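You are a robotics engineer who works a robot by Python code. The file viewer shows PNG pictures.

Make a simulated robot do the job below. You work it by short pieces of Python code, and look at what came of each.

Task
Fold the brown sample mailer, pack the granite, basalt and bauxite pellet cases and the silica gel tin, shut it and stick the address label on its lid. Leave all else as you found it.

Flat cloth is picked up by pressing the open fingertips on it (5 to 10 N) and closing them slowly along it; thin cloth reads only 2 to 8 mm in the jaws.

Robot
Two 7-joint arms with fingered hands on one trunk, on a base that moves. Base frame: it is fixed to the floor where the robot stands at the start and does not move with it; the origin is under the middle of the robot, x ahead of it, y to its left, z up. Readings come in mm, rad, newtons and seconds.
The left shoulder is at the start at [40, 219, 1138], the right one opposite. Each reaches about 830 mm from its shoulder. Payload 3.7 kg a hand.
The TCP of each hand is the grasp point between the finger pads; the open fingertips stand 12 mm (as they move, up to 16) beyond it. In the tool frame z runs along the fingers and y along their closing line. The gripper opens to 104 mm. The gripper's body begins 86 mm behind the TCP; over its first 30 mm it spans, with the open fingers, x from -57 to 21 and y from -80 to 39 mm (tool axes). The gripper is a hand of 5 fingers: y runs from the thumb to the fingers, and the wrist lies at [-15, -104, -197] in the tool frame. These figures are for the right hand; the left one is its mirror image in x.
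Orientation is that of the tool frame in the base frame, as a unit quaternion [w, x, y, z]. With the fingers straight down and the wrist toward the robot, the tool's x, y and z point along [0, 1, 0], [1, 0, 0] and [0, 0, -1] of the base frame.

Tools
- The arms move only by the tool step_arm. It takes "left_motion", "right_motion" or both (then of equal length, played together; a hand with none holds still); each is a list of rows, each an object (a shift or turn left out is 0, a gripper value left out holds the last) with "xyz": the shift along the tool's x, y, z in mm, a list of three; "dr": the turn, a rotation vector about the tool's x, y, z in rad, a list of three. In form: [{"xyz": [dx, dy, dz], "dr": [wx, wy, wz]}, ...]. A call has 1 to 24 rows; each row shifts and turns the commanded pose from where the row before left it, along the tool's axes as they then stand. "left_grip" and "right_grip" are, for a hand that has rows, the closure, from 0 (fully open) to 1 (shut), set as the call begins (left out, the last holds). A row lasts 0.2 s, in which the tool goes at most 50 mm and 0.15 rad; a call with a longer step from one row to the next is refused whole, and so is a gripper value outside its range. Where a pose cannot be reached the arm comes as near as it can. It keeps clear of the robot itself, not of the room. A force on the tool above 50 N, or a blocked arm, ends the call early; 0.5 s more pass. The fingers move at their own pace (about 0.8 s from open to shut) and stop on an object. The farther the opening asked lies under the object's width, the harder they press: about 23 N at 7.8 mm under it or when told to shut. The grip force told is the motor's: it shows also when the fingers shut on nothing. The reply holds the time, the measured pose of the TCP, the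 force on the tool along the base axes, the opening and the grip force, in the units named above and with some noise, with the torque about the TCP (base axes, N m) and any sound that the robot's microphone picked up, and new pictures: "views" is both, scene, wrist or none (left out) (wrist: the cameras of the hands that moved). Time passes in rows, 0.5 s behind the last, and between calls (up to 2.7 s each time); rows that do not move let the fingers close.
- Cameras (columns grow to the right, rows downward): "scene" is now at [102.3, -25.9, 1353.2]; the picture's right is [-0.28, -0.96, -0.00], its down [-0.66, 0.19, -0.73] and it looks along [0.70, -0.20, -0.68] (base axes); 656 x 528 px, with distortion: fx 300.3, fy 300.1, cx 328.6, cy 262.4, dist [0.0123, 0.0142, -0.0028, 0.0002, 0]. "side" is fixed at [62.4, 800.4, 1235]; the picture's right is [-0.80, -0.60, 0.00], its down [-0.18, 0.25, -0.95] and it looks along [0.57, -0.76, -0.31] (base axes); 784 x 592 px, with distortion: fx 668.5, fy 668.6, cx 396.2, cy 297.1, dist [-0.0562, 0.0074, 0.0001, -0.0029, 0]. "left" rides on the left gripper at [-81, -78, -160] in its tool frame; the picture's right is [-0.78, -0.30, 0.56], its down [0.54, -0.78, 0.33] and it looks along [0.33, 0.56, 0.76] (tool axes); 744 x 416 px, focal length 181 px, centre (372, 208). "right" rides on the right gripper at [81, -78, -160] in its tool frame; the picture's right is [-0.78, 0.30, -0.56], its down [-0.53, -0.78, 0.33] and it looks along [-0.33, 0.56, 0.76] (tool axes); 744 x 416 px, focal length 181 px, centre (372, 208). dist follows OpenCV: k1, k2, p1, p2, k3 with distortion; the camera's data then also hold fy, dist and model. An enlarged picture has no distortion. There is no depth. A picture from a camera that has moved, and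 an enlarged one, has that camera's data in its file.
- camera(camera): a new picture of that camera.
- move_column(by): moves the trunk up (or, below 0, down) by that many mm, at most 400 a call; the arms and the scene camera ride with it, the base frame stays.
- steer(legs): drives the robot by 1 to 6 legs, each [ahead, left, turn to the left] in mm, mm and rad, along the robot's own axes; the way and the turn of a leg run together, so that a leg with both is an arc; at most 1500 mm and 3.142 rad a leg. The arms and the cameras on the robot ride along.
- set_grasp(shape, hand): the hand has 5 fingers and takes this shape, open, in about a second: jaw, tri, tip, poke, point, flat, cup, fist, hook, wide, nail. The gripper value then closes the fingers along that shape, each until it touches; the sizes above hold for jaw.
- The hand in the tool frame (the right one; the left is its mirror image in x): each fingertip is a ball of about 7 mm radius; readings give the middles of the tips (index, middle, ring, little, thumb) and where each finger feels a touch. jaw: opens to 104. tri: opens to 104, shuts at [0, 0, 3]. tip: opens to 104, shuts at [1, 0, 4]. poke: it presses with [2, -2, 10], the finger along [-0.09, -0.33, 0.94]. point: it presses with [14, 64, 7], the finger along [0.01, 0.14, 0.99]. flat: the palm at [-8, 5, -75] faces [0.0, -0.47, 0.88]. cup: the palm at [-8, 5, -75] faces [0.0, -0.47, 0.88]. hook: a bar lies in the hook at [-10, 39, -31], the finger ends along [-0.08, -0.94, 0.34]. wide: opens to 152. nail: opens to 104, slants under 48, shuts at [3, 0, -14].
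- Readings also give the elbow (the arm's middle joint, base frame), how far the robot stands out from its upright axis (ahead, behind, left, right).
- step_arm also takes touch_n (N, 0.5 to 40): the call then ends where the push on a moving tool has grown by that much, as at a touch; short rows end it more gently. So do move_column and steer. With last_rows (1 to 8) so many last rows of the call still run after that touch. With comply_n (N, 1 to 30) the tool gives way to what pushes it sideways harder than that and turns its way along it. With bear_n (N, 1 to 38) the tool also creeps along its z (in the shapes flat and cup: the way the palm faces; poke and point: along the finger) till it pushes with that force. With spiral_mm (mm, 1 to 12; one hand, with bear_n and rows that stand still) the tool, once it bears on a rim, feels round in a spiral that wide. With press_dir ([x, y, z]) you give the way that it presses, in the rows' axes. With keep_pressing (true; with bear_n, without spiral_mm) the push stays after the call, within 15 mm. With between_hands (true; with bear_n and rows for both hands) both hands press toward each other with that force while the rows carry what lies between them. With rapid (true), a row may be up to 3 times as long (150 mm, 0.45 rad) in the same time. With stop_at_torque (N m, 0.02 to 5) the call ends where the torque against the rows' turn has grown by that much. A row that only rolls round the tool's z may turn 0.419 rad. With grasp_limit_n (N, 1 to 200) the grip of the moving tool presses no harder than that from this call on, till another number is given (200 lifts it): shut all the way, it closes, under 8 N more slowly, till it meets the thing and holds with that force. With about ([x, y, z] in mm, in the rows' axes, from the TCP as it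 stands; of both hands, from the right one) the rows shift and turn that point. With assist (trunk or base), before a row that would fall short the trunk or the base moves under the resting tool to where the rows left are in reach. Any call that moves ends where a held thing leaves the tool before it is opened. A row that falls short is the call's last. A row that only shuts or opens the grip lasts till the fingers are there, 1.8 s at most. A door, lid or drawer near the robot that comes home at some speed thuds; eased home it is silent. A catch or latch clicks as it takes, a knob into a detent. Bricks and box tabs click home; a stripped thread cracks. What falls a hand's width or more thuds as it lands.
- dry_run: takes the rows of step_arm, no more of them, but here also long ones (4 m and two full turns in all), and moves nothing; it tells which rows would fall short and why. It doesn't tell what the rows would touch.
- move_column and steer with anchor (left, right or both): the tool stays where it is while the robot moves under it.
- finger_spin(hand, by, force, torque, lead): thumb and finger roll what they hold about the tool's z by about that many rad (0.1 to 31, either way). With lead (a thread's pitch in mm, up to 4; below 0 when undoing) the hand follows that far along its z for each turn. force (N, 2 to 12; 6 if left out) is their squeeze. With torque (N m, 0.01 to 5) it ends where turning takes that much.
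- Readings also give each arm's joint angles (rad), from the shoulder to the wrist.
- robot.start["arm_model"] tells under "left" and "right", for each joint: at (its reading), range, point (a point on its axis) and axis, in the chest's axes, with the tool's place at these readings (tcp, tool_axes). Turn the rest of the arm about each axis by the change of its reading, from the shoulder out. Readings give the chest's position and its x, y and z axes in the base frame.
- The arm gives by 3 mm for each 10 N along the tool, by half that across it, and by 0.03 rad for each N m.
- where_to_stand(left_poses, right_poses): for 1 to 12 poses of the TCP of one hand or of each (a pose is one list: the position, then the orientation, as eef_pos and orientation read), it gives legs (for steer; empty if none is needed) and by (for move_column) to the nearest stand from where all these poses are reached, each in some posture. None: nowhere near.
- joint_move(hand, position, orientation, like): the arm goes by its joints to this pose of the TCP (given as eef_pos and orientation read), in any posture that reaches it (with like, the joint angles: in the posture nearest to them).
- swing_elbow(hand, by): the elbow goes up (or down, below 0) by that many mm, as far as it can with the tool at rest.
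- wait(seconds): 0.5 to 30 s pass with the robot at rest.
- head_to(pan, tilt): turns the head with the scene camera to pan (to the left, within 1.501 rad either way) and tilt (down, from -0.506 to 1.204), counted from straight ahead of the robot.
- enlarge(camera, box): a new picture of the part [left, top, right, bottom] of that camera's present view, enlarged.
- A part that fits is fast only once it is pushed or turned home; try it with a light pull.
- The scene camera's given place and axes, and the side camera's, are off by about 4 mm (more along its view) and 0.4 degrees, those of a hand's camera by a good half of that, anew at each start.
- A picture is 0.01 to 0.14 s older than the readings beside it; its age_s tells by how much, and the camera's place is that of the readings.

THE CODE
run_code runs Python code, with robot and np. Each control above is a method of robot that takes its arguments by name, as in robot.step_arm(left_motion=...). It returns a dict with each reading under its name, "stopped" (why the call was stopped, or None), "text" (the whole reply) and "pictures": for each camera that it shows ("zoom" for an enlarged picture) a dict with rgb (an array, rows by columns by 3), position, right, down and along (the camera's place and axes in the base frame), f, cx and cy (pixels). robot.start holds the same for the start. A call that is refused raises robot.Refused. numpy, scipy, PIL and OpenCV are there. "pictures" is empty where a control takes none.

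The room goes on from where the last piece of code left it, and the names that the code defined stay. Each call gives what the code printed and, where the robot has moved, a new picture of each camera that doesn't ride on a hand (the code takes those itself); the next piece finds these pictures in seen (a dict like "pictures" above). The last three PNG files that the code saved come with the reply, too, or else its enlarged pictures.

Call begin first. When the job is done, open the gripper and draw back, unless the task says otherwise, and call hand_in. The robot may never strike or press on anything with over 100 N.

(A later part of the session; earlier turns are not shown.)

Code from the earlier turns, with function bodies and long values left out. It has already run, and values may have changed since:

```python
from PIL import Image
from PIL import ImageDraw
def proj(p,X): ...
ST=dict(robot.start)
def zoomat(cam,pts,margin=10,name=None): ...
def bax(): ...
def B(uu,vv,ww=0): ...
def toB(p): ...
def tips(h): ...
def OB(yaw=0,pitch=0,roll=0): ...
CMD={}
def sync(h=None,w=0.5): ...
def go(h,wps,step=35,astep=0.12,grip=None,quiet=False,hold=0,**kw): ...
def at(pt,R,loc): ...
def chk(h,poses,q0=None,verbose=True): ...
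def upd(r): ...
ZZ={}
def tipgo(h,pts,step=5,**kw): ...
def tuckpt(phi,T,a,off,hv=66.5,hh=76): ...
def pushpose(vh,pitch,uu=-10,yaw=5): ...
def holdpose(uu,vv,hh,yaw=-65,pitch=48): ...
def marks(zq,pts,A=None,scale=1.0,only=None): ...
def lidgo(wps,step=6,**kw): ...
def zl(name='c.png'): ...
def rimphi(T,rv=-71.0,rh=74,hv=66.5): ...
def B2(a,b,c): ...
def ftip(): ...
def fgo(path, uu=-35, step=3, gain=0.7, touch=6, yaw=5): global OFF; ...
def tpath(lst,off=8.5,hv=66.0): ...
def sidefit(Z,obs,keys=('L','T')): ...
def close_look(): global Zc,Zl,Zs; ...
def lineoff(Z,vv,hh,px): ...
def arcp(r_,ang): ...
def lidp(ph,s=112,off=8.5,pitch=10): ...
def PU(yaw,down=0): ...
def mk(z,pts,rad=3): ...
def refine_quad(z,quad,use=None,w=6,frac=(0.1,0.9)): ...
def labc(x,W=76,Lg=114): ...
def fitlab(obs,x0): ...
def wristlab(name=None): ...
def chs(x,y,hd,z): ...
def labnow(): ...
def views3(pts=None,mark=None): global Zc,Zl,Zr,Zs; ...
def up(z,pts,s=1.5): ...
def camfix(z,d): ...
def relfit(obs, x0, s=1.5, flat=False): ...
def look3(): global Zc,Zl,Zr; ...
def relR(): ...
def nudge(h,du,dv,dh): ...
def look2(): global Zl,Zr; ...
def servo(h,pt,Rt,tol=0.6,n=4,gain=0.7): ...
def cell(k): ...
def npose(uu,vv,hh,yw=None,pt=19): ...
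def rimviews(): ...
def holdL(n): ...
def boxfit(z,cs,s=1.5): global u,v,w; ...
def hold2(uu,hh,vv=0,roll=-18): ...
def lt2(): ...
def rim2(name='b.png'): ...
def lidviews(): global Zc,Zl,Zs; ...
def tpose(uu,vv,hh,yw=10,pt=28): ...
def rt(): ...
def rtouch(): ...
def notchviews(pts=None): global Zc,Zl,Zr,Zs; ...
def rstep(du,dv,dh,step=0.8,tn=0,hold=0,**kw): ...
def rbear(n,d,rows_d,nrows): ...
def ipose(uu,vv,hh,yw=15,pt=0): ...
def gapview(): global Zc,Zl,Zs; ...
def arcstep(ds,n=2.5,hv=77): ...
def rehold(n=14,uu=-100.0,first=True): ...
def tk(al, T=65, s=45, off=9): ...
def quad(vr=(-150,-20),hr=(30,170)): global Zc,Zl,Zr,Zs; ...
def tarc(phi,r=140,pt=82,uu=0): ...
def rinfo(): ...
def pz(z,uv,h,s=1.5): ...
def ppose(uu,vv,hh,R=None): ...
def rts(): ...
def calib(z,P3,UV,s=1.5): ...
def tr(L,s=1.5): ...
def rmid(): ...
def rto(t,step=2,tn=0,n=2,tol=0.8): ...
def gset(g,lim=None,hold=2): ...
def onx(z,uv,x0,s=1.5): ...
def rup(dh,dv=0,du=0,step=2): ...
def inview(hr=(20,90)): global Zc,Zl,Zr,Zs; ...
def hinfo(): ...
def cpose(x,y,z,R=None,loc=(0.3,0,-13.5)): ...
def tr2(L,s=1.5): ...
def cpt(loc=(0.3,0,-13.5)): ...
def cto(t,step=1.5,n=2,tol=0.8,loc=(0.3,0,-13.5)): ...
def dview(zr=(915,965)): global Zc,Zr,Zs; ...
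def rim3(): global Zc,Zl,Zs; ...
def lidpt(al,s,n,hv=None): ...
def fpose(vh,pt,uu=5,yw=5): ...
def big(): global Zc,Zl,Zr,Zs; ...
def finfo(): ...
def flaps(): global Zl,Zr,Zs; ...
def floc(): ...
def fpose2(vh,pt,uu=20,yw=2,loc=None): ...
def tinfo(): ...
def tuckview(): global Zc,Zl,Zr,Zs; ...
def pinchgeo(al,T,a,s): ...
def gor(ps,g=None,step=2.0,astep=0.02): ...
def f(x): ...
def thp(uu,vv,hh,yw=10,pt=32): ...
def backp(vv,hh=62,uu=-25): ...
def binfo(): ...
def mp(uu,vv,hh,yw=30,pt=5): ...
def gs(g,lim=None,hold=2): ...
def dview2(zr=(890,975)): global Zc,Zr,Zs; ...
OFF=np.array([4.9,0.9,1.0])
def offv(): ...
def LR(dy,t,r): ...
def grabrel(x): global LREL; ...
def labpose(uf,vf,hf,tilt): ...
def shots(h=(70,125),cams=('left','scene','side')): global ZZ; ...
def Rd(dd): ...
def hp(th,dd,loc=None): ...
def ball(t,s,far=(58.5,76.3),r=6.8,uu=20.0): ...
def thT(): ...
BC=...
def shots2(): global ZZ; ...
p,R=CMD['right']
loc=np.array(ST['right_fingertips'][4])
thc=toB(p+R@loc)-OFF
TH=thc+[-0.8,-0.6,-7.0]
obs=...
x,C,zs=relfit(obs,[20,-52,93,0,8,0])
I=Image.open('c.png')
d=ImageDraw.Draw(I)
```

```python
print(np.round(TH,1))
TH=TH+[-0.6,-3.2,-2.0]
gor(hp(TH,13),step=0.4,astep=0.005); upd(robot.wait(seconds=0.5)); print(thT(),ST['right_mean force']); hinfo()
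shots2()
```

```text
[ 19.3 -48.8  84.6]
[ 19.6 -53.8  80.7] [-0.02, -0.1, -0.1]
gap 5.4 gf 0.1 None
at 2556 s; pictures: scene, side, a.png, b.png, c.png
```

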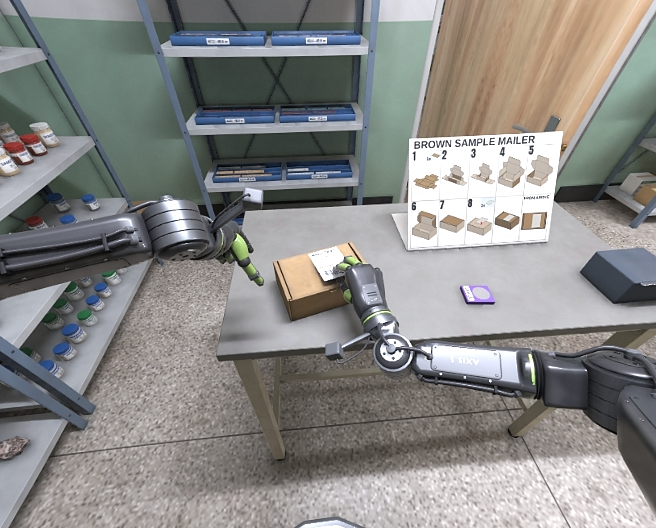

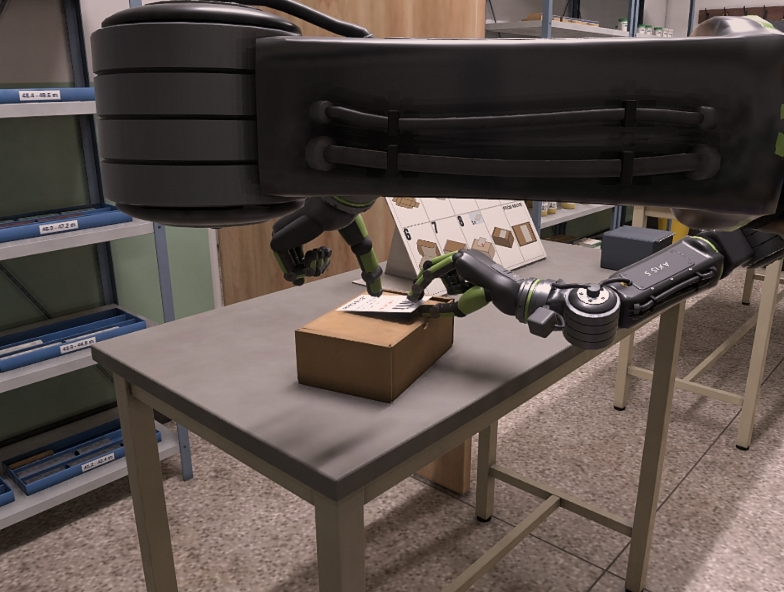

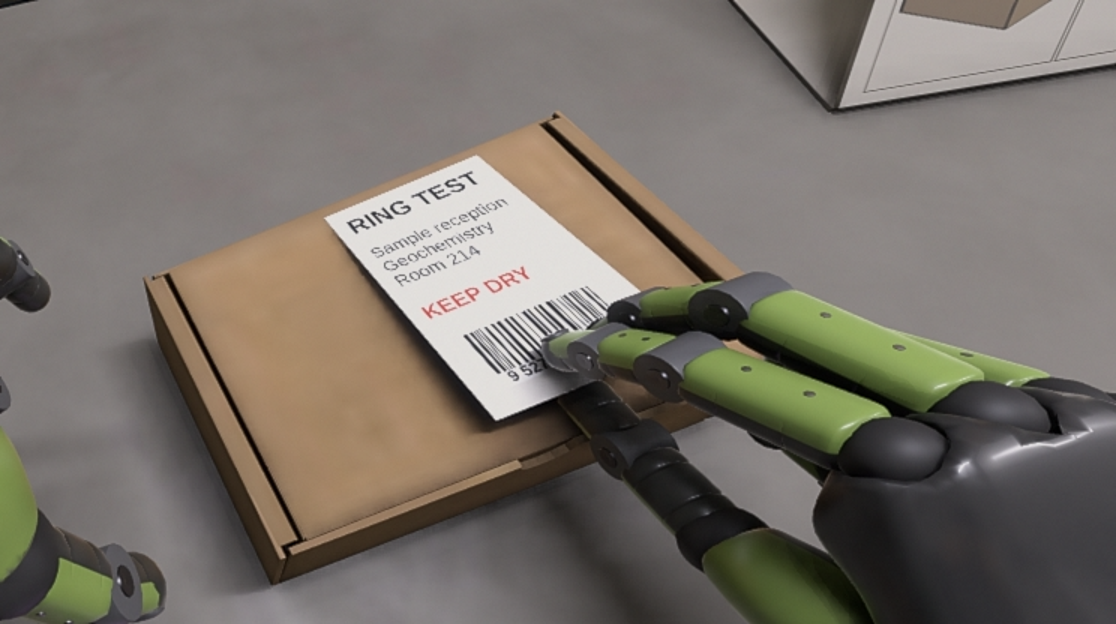

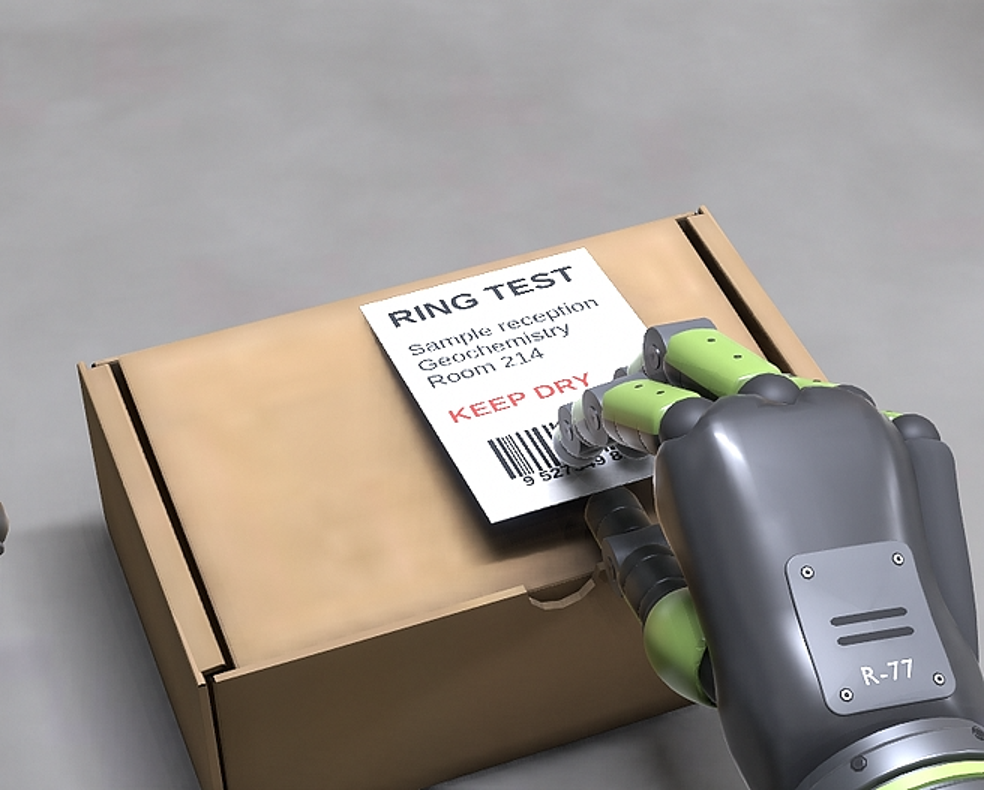

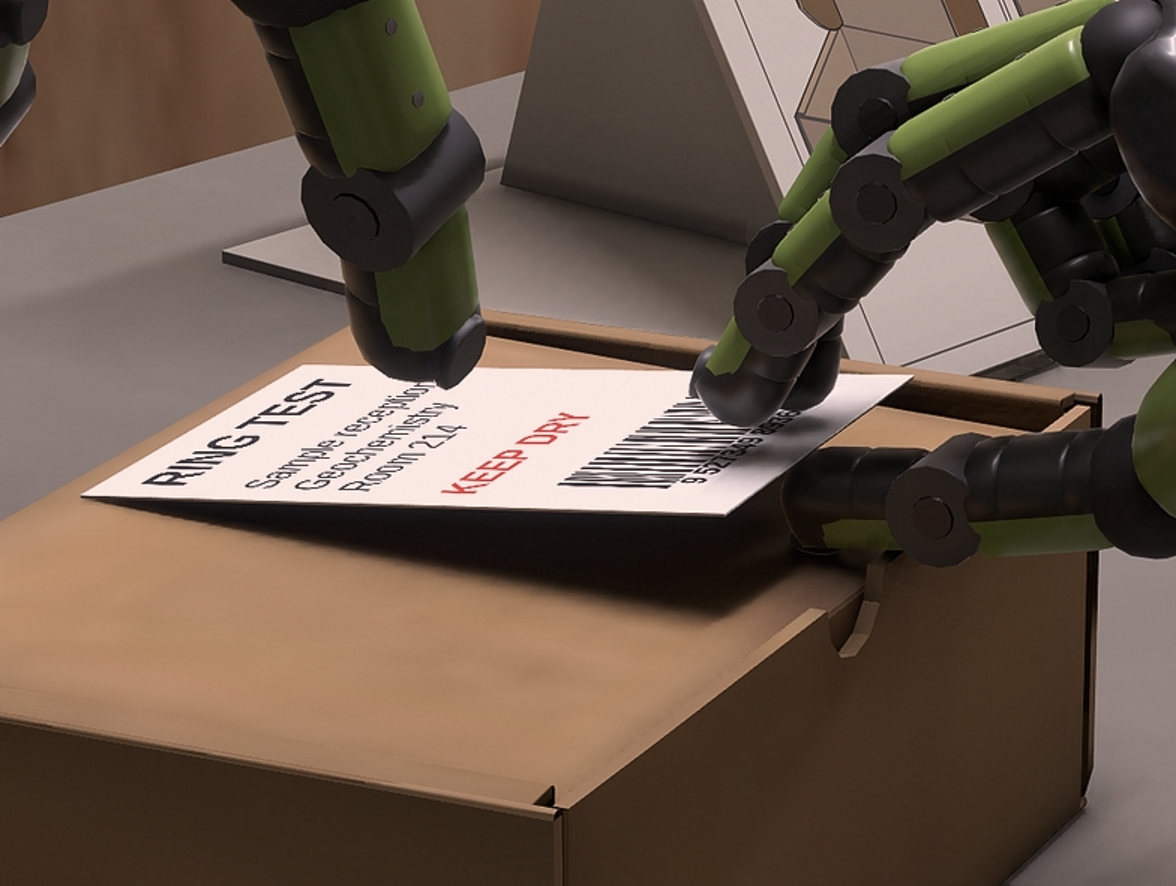

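```python
print(np.round(TH,1))
TH=TH+[0,-4.5,0.3]
gor(hp(TH,13),step=0.25,astep=0.005); print(thT(),ST['right_wrist_force'],ST.get('right_touch'))
TH=TH+[0,-5.5,1.7]
gor(hp(TH,13),step=0.3,astep=0.005); upd(robot.wait(seconds=0.5)); print(thT(),ST['right_mean force']); hinfo()
shots2()
```

```text
[ 18.7 -52.   82.6]
[ 19.1 -56.7  81.2] [0.3, -0.3, -0.2] None
[ 18.6 -64.   83.6] [0.21, 0.12, -0.49]
gap 5.4 gf 0.0 None
at 2565 s; pictures: scene, side, a.png, b.png, c.png
```

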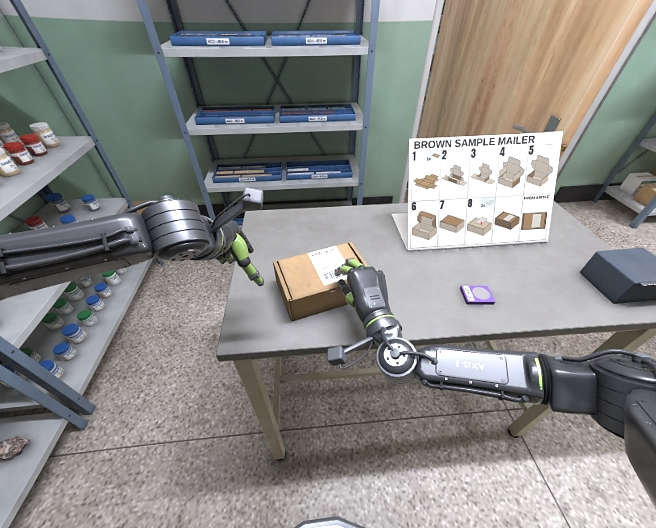

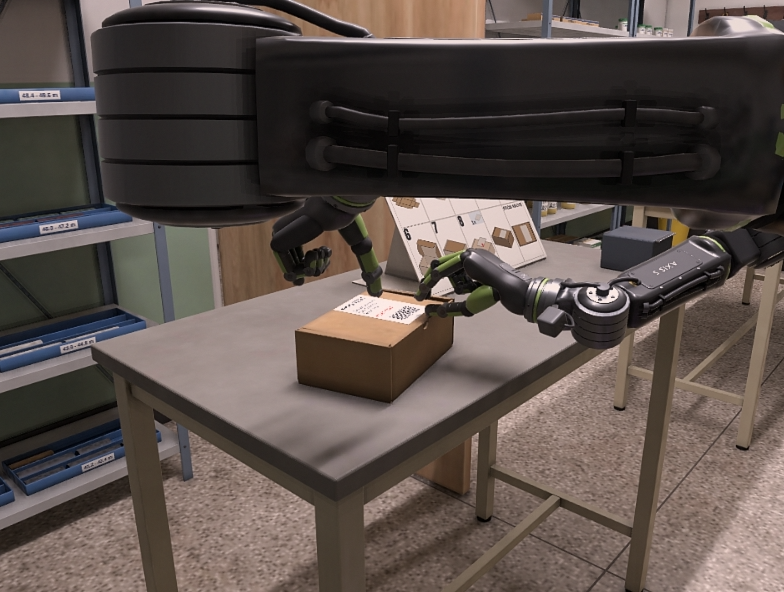

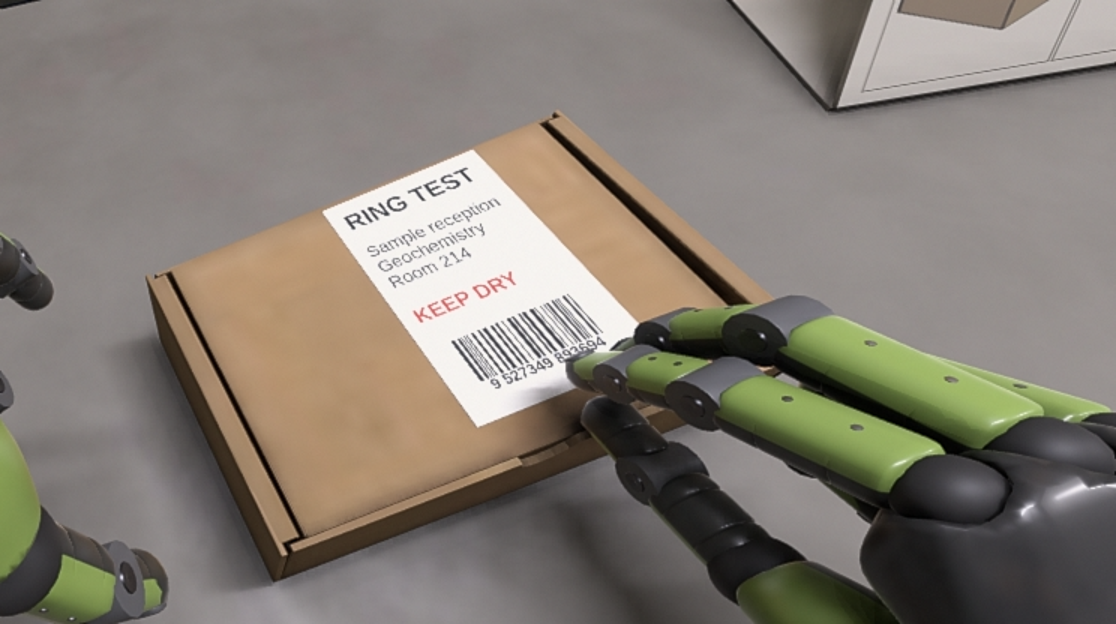

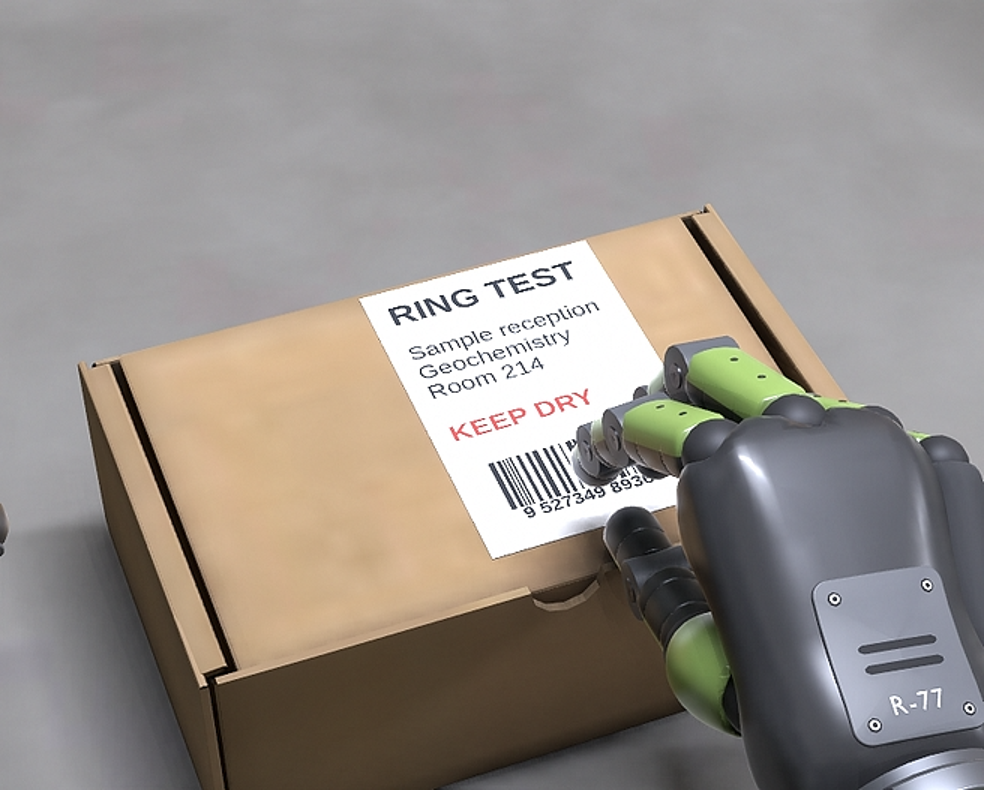

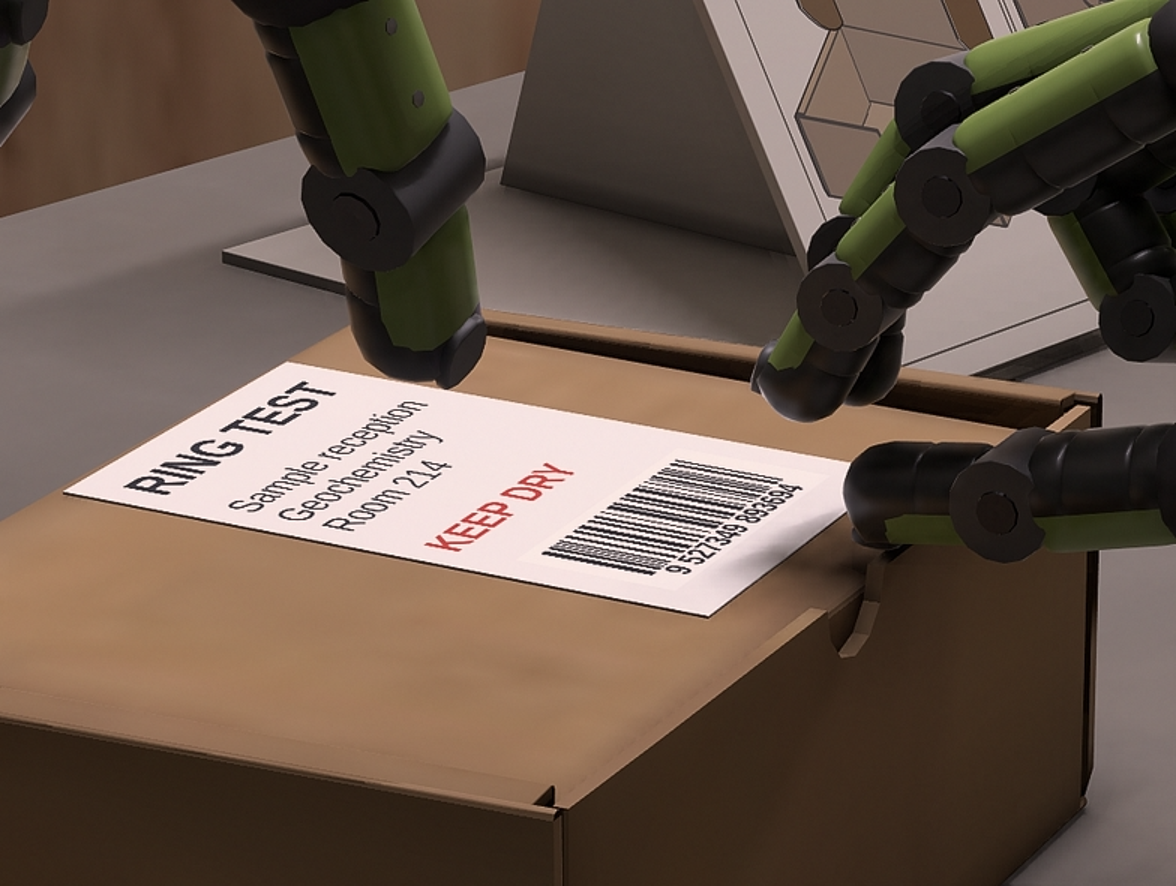

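```python
gor(hp(TH+[0,-15,12],13),step=3); 
go('right',[(B2(20,-130,170),OB(0,45))],step=12,astep=0.05,hold=1,grip=0.5,grasp_limit_n=200)
upd(robot.wait(seconds=0.5))
shots((70,85))
```

```text
R p=[ 470.3   81.9 1030.7] F=[-0.9  0.1 -0.5] gap=50.1 gf=0.1 |  
     err [-1.7 -0.   0.7] 0.5
at 2569 s; pictures: scene, side, a.png, b.png, c.png
```

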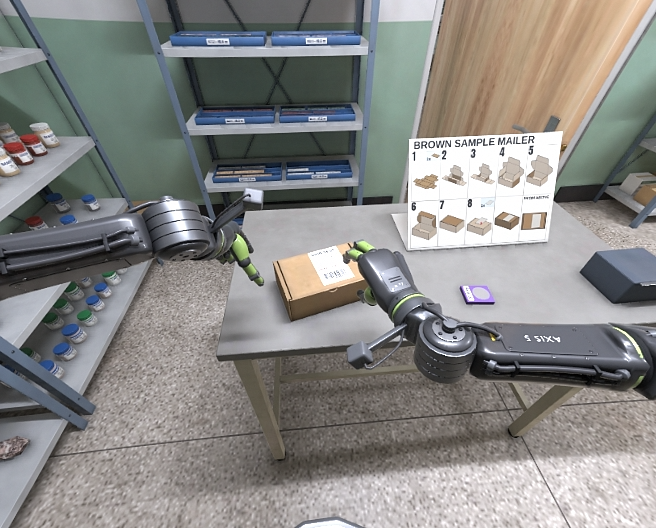

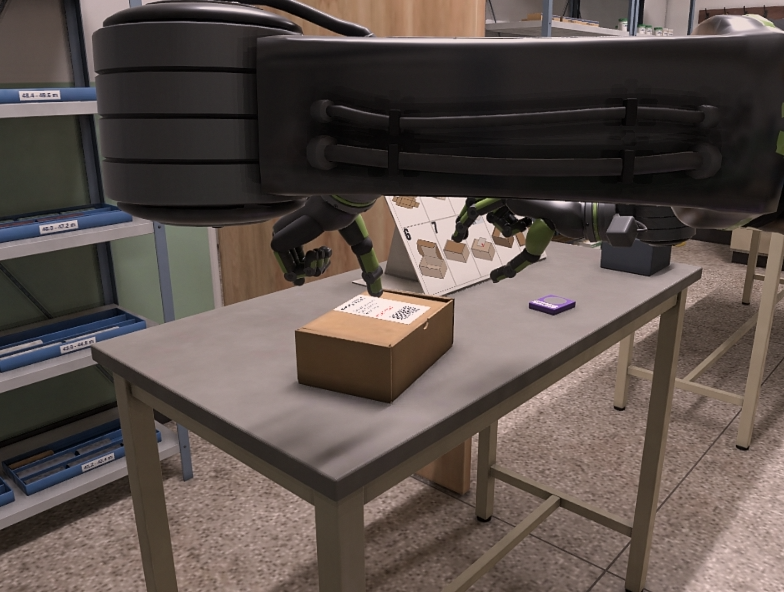

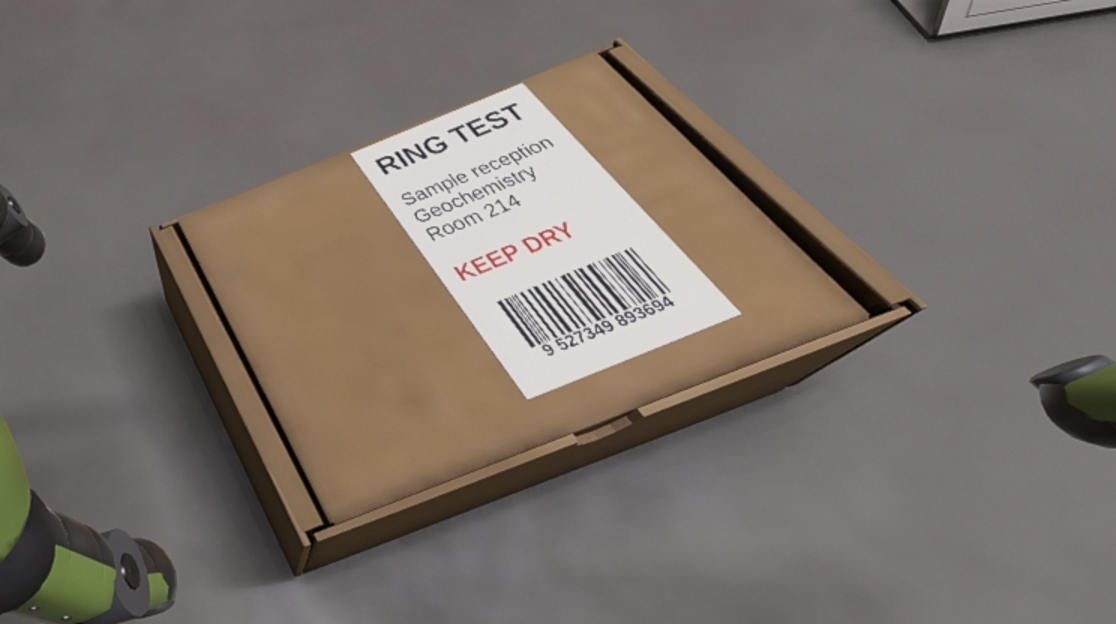

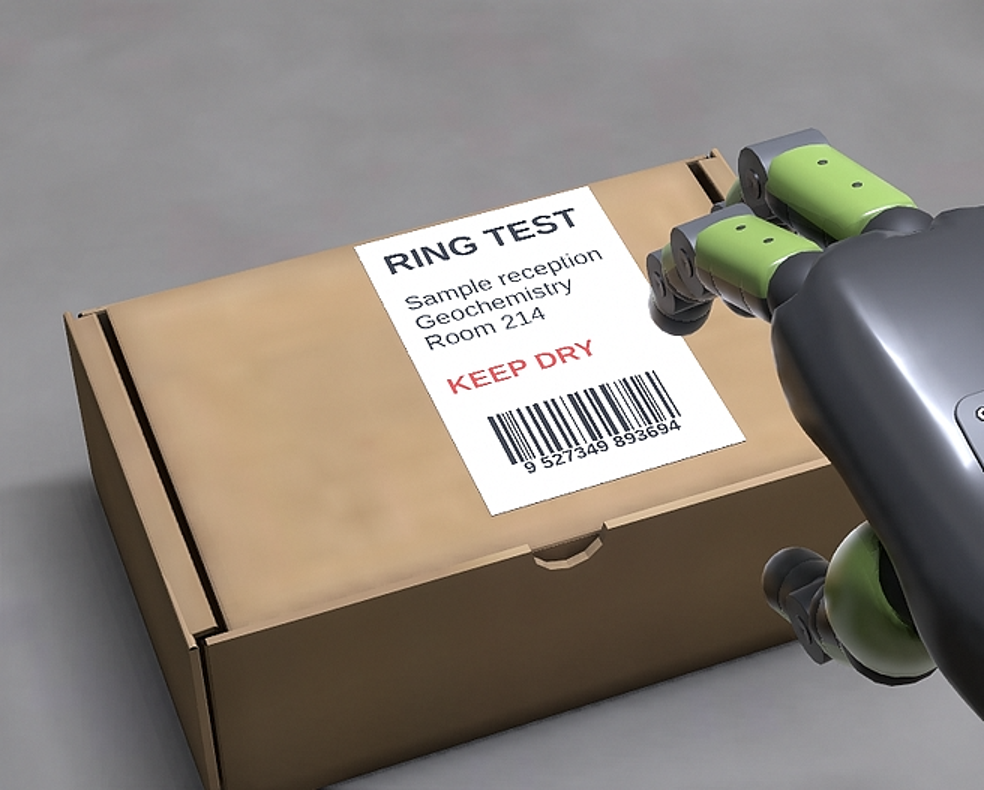

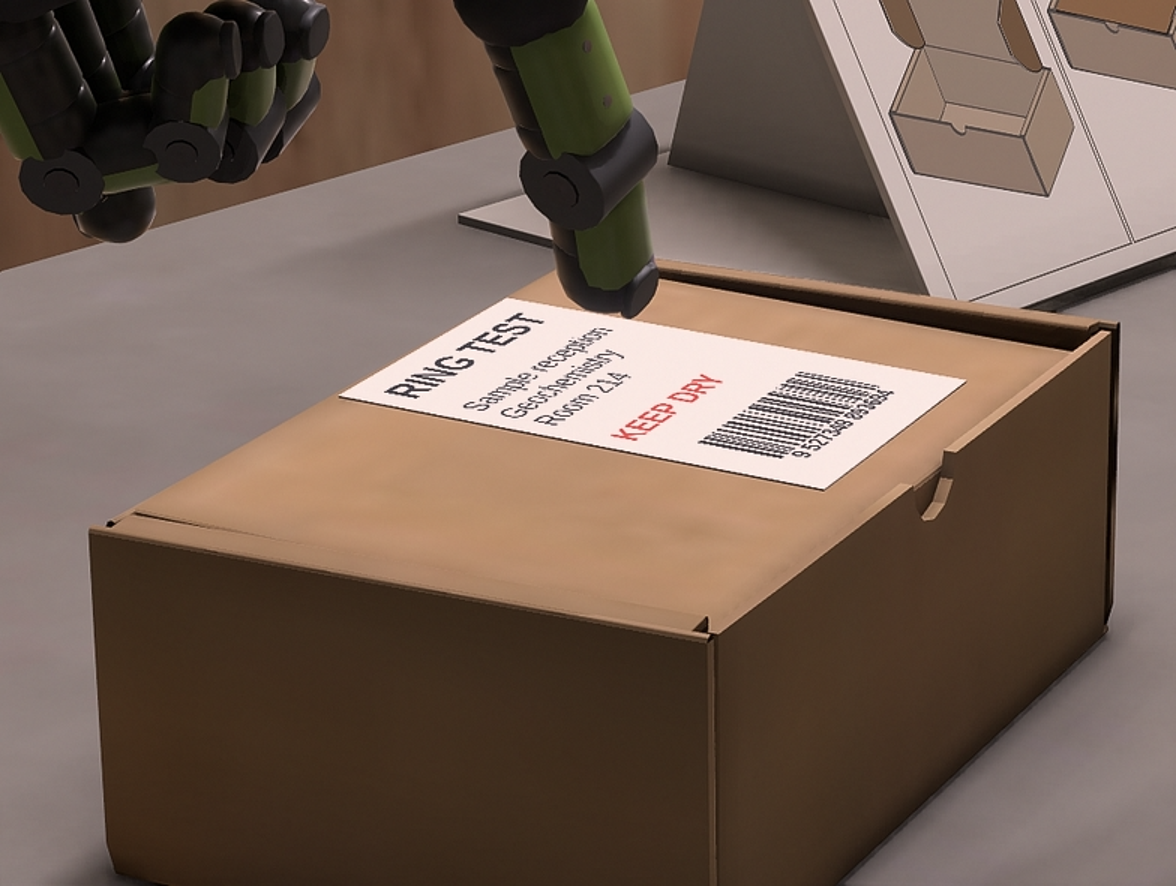

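```python
BC=[{'BL':(149,229),'FL':(303,543),'BR':(620,38),'FR':(926,306)},{'BL':(63,314),'FL':(194,647),'BR':(716,149)},{'BL':(89,529),'FL':(712,638),'FR':(1118,323)}]
obs=[(ZZ[0],BC[0],{2:(351,153),3:(522,83),1:(526,399),0:(741,313)}),
     (ZZ[1],BC[1],{2:(354,247),3:(588,186),1:(492,516),0:(746,441)}),
     (ZZ[2],BC[2],{2:(339,397),1:(824,489),3:(508,298),0:(967,380)})]
x,C,zs=relfit(obs,[20,-50,74,0,-2,0])
print(ST['right_joint angles'])
for yw,pt in((10,30),(20,25),(30,20)):
    print(yw,pt); chk('right',[at(B2(20,-30,130),OB(yw,pt),(2,-2,10)),at(B2(20,-30,75),OB(yw,pt),(2,-2,10)),at(B2(50,50,75),OB(yw,pt),(2,-2,10)),at(B2(-10,50,75),OB(yw,pt),(2,-2,10))])
```

```text
x [ 21.8 -50.   73.4   0.1  -1.9  -0.3] rms 0.61 max 1.5
[[ 59.8 -49.9  73.6]
 [-16.2 -50.1  73.2]
 [-16.5  63.8  76.8]
 [ 59.5  64.   77.3]]
far centre [21.5 63.9 77.1]
[1.073, 0.916, -1.51, 2.304, -0.312, -1.115, 1.553]
10 30
[ 568.   98. 1000.] e=0.000 [ 1.35  0.76 -1.61  1.83  0.26 -0.66  1.28] elbow [ 226. -218. 1165.]
[568.  98. 945.] e=0.000 [ 1.2   0.73 -1.59  1.76  0.09 -0.61  1.35] elbow [ 222. -210. 1130.]
[652.  85. 945.] e=0.000 [ 1.31  0.58 -1.66  1.36  0.24 -0.37  1.28] elbow [ 260. -172. 1145.]
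[640. 143. 945.] e=0.000 [ 1.27  0.48 -1.61  1.4   0.19 -0.51  1.3 ] elbow [ 273. -145. 1132.]
20 25
[ 569.   98. 1000.] e=0.000 [ 1.56  0.75 -1.83  1.73  0.61 -0.4   1.05] elbow [ 234. -216. 1211.]
[569.  98. 945.] e=0.000 [ 1.38  0.73 -1.76  1.66  0.43 -0.37  1.1 ] elbow [ 234. -211. 1168.]
[653.  85. 945.] e=0.000 [ 1.55  0.5  -2.04  1.22  0.73 -0.06  1.03] elbow [ 280. -155. 1205.]
[642. 143. 945.] e=0.000 [ 1.45  0.46 -1.84  1.29  0.64 -0.26  1.  ] elbow [ 286. -140. 1178.]
30 20
[ 570.   99. 1000.] e=0.000 [ 1.93  0.56 -2.36  1.59  1.14 -0.01  0.78] elbow [ 256. -173. 1302.]
[570.  99. 945.] e=0.001 [ 1.68  0.62 -2.15  1.54  1.04 -0.08  0.68] elbow [ 259. -187. 1236.]
[655.  85. 945.] e=0.000 [ 1.74  0.3  -2.51  1.04  0.74  0.32  1.32] elbow [ 303. -103. 1254.]
[643. 144. 945.] e=0.000 [ 1.73  0.26 -2.42  1.13  0.77  0.16  1.27] elbow [ 308.  -87. 1255.]
at 2569 s; pictures: none, as the robot has not moved
```

```python
upd(robot.set_grasp(shape='poke',hand='right')); sync('right'); print(ST['right_fingertips'])
IL=np.array(ST['right_fingertips'][0])
def ip(uu,vv,hh,yw=10,pt=30): 
    R=OB(yw,pt); return (B(uu,vv,hh)+offv()-R@IL,R)
def ix(): return np.round(toB(tips('right')[0])-OFF,1)
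go('right',[ip(21.6,-60,150),ip(21.6,-30,105)],step=12,astep=0.05,hold=1)
go('right',[ip(21.6,-30,88)],step=2,hold=2)
print(ix(),np.round([toB(t) for t in tips('right')],0))
shots2()
```

```text
[[1.6, 1.3, 2.8], [-8.7, -2.6, -46.9], [-25.5, -7.2, -56.0], [-37.0, -9.0, -61.8], [6.1, -3.2, -41.3]]
R p=[569.   95.  966.2] F=[ 0.1 -0.2  0.1] gap=0.1 gf=0.2 |  
     err [-0.4 -0.6 -1.6] 0.2
R p=[569.3  95.4 950. ] F=[-0.8  0.   0. ] gap=0.1 gf=0.0 |  left_mean force: [-0.12, -0.1, 0.02] / right_mean force: [0.31, 0.05, 0.2]
     err [-0.1 -0.2 -0.8] 0.2
[ 21.8 -30.1  87.2] [[ 27. -29.  88.]
 [ 42. -55. 129.]
 [ 60. -61. 135.]
 [ 72. -62. 140.]
 [ 27. -56. 124.]]
at 2576 s; pictures: scene, side, a.png, b.png, c.png
```

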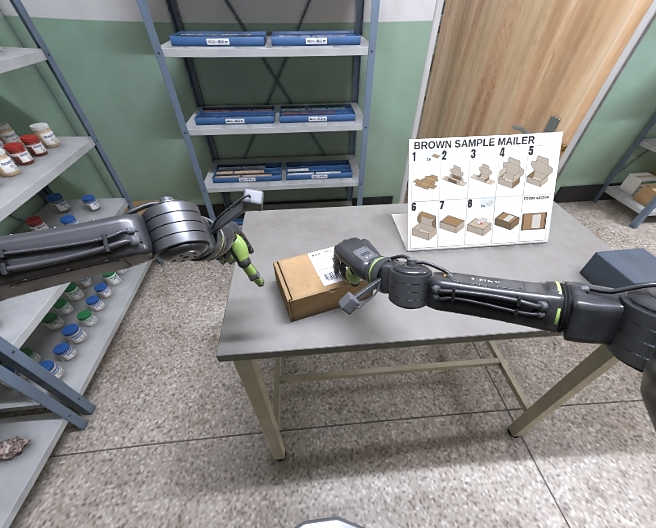

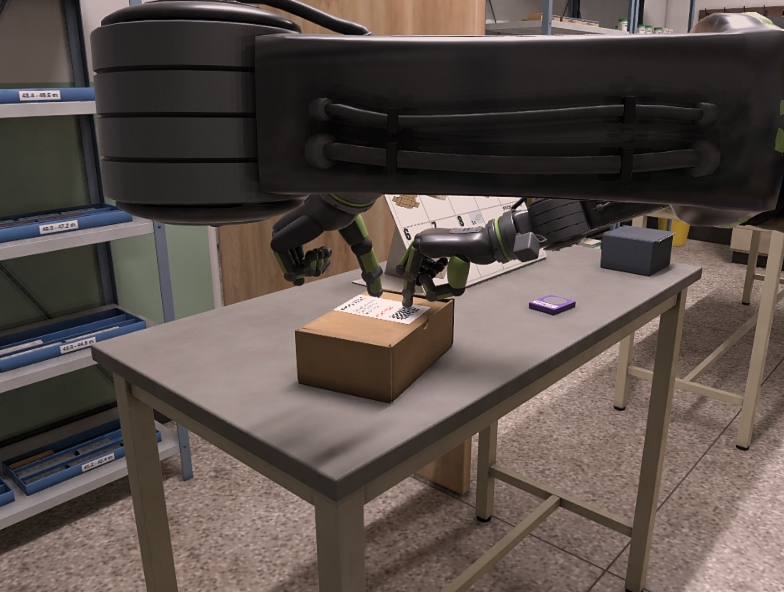

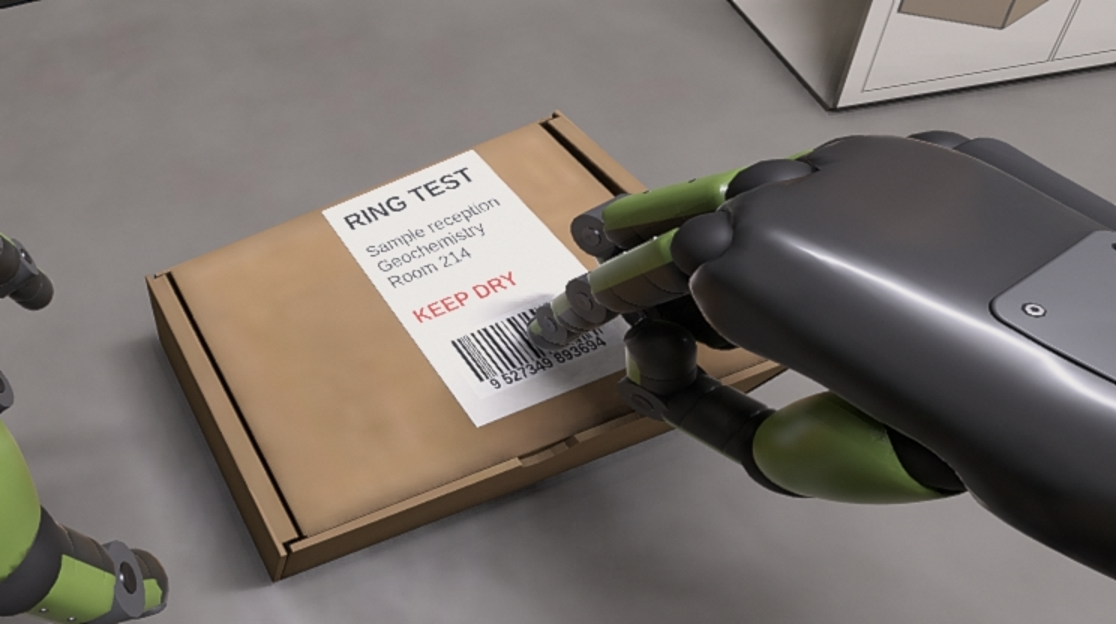

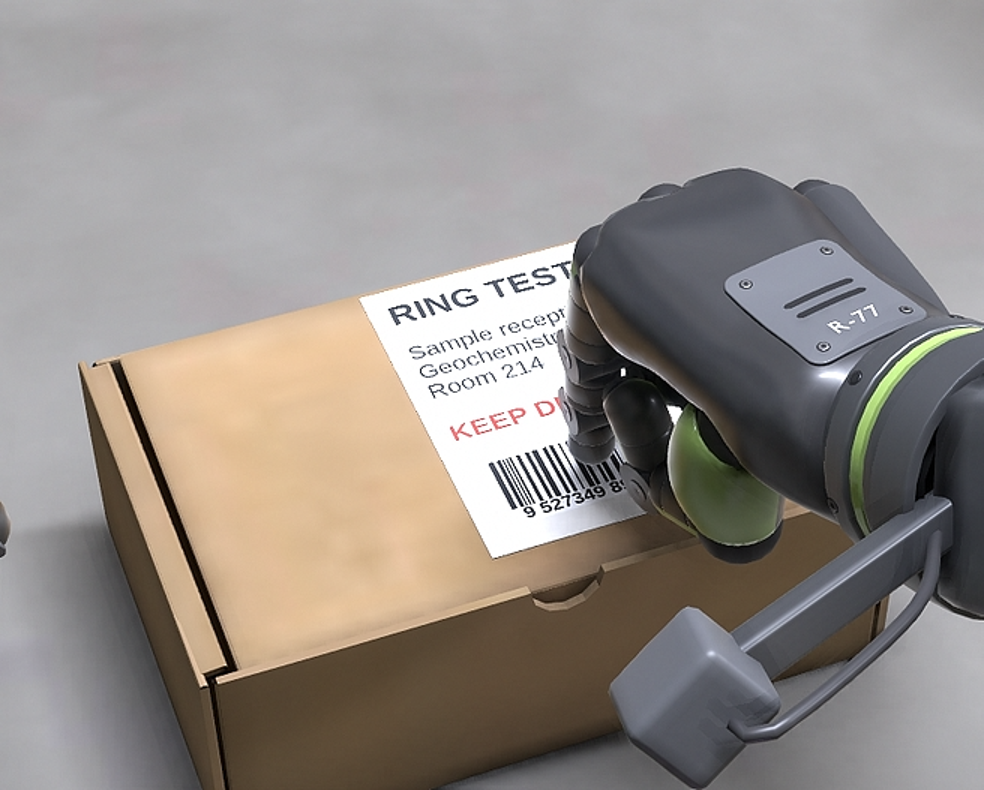

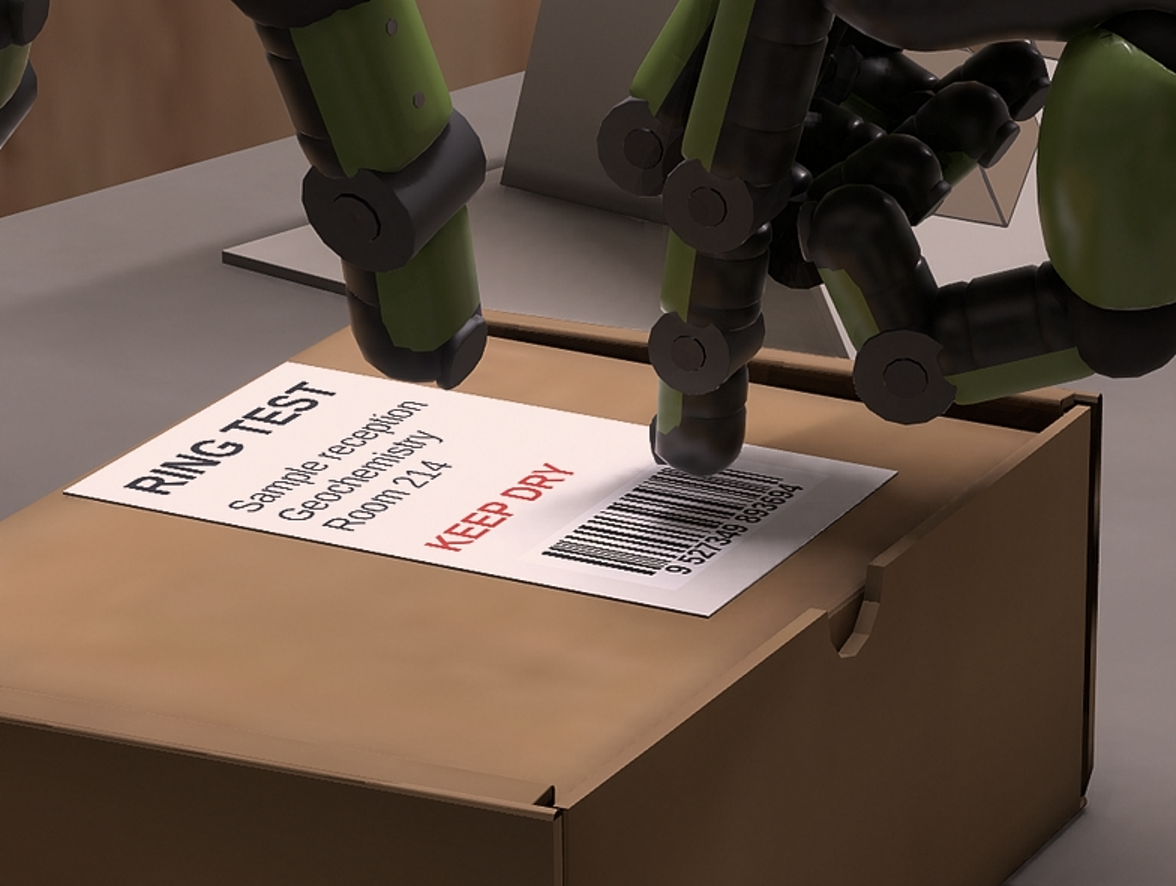

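```python
import cv2
src=(np.array([(63,492),(708,616),(288,362),(898,471)],float)+.5)/1.5-.5
dst=np.array([(-16.5,63.8),(-16.2,-50.1),(59.5,64),(59.8,-49.9)])
S_=6.0
def uv2px(a): a=np.array(a,float); return np.c_[(a[:,0]+40)*S_,(80-a[:,1])*S_]
HM=cv2.getPerspectiveTransform(src.astype(np.float32),uv2px(dst).astype(np.float32))
SPTS=[B(a,b,c) for a in(-20,50) for b in(-100,65) for c in(65,115)]
def track(save=None):
    z=zoomat('side',SPTS,2); W=cv2.warpPerspective(np.asarray(z['rgb']).astype(np.uint8),HM,(int(120*S_),int(160*S_)))
    g=W[:,:,2].astype(float)
    def edge(prof,lo,hi,sg):
        d=np.gradient(cv2.GaussianBlur(prof.reshape(-1,1),(1,7),1.5).ravel())*sg; lo=int(lo);hi=int(hi); return lo+np.argmax(d[lo:hi])
    col=g[:,int((40-11)*S_):int((40-7)*S_)].mean(1)
    far=80-edge(col,(80-66.5)*S_,(80-53)*S_,1)/S_; near=80-edge(col,(80+44)*S_,(80+63)*S_,-1)/S_
    ls=[edge(g[int((80-v_-3)*S_):int((80-v_+3)*S_)].mean(0),(40-26)*S_,(40-11)*S_,1)/S_-40 for v_ in(-40,45)]
    if save: Image.fromarray(W).save(save)
    return np.round([far,near,ls[0],ls[1],np.degrees((ls[0]-ls[1])/85)],1)
print(track('a.png'))
def istep(du,dv,dh,step=0.4):
    p,R=CMD['right']; u_,v_,w_=bax(); ST.pop('right_touch',None)
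    r=go('right',(p+du*u_+dv*v_+dh*w_,R),step=step,quiet=True)
    t=ST.get('right_touch'); F=np.array(ST['right_wrist_force'])
    return r,t,np.round([F@u_,F@v_,F[2]],1)
go('right',[ip(21.6,-10,89)],step=2,hold=1,quiet=True)
r,t,F=istep(0,-2,-3.5); print(ix(),t,F,track())
```

```text
[ 64.2 -50.  -16.2 -16.3   0.1]
[ 22.6 -11.4  83.9] None [-0.4  0.1 -0.5] [ 64.2 -50.2 -16.2 -16.3   0.1]
at 2581 s; pictures: scene, side, a.png
```

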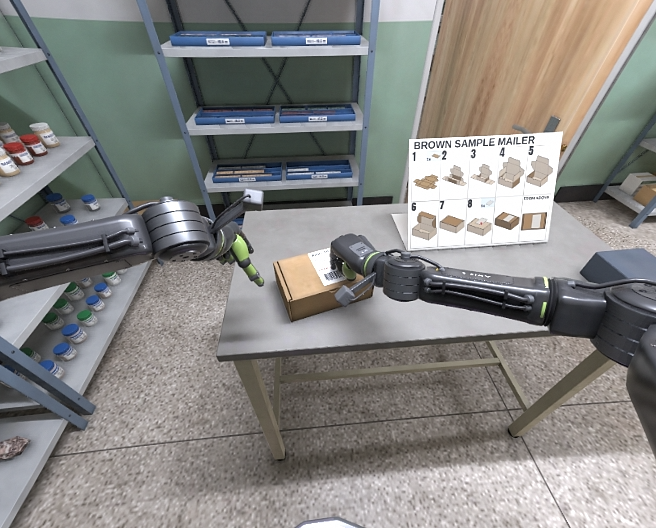

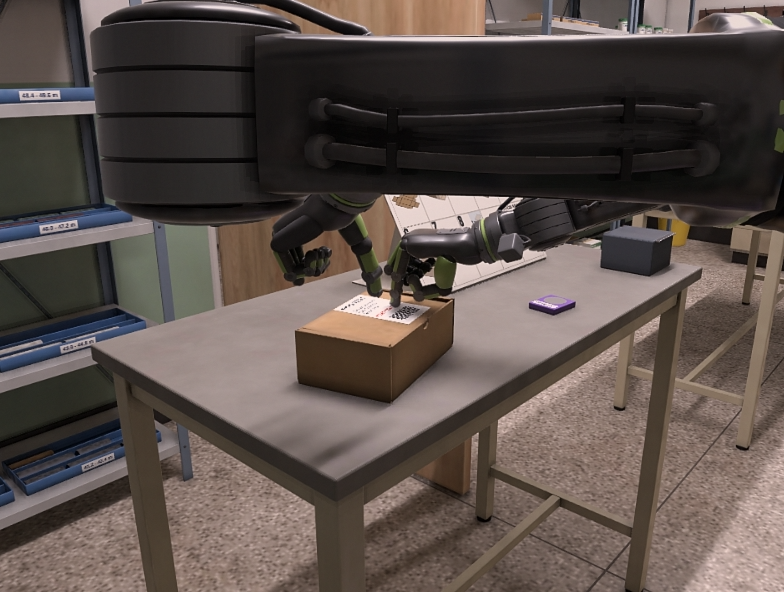

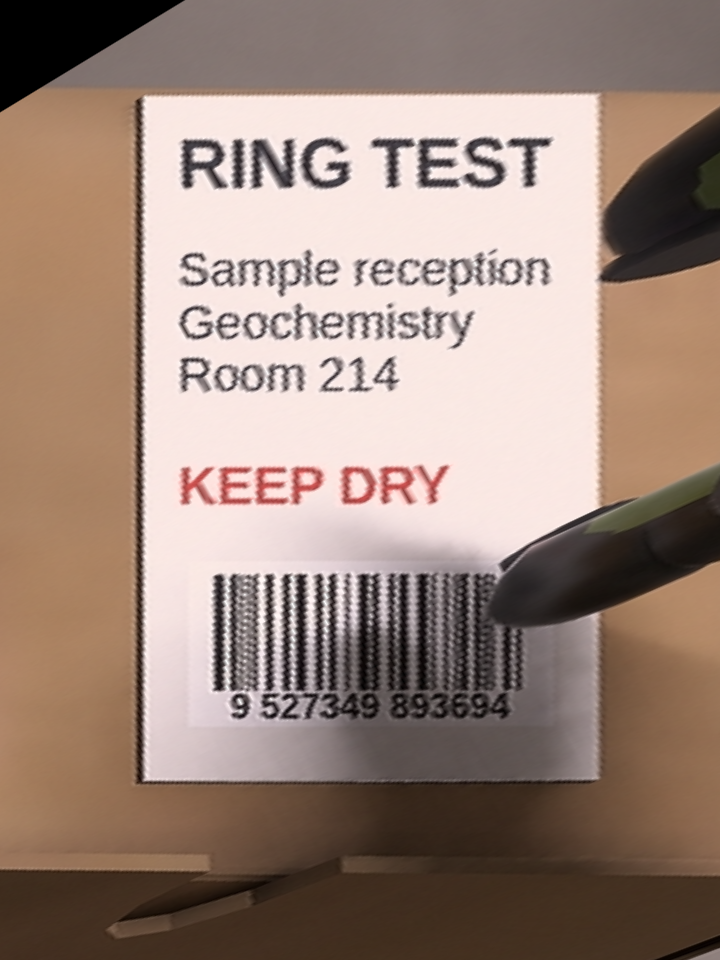

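```python
last=64.1
for k in range(18):
    moved=64.1-last
    dh=-0.3 if (k==0 or (not t and moved<0.5)) else -0.05
    if k and F[2]>1.3: dh=+0.15
    r,t,F=istep(-0.15,-1.5,dh,step=0.5); T=track(); last=(T[0]+T[1]+114)/2
    print(k,ix(),t and t[0],F,T)
    if last<58.3 or F[2]>3.0 or abs(T[4])>2.5 or ix()[1]<-42: break
r,t,F=istep(0,0,6,step=1.5); print(ix(),track('a.png'))
```

```text
0 [ 23.2 -12.1  83.9] None [ 0.7 -0.   0.3] [ 64.2 -50.2 -16.2 -16.3   0.1]
1 [ 22.1 -14.   84.2] None [0.5 0.  0.2] [ 64.2 -50.  -16.2 -16.3   0.1]
2 [ 22.5 -15.6  83.2] None [ 0.1 -1.2  0.1] [ 64.2 -50.  -16.2 -16.3   0.1]
3 [ 20.7 -17.6  82.8] None [-0.1  0.3 -0.9] [ 64.2 -50.  -16.2 -16.3   0.1]
4 [ 21.  -20.3  82.4] None [0.3 0.3 0.5] [ 64.2 -50.  -16.2 -16.3   0.1]
5 [ 21.3 -19.8  83.2] None [-0.1  0.3 -0.2] [ 64.2 -50.  -16.2 -16.3   0.1]
6 [ 21.9 -23.5  82.1] None [ 0.5 -0.3  0. ] [ 64.2 -50.  -16.2 -16.3   0.1]
7 [ 22.  -25.1  81. ] None [ 0.5  0.3 -0.1] [ 64.2 -50.  -16.2 -16.3   0.1]
8 [ 21.6 -26.9  81.1] None [ 0.  -0.5  0.5] [ 64.2 -50.  -16.2 -16.3   0.1]
9 [ 20.6 -26.9  81.3] None [0.3 0.6 0.2] [ 64.2 -50.  -16.2 -16.3   0.1]
10 [ 20.3 -30.5  80.9] None [ 0.4  0.  -1. ] [ 64.2 -50.  -16.2 -16.3   0.1]
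11 [ 20.5 -30.   80.7] None [-0.8  0.2  0.8] [ 64.2 -50.  -16.2 -16.3   0.1]
12 [ 21.7 -31.5  79.3] None [0.3 0.5 0.3] [ 64.  -50.2 -16.2 -16.3   0.1]
13 [ 20.6 -33.3  78.5] None [-0.3  0.1 -0.4] [ 63.7 -50.3 -16.3 -16.7   0.2]
14 [ 20.2 -32.6  77.6] None [ 0.  -0.4 -0.5] [ 56.  -49.5 -16.  -17.8   1.2]
15 [ 20.3 -38.   78.1] [2.1, -2.7, 9.8] [0.8 0.6 0.2] [ 63.8 -50.5 -16.2 -17.8   1.1]
16 [ 19.9 -41.7  77.9] [3.1, -4.6, 8.7] [0.5 0.  1.8] [ 63.8 -50.5 -16.2 -17.8   1.1]
17 [ 18.9 -40.8  77.7] [1.6, -2.3, 8.3] [ 0.2  0.2 -0.3] [ 63.8 -50.5 -16.3 -17.8   1. ]
[ 18.8 -40.9  85.3] [ 63.8 -50.5 -16.2 -17.8   1.1]
at 2601 s; pictures: scene, side, a.png
```

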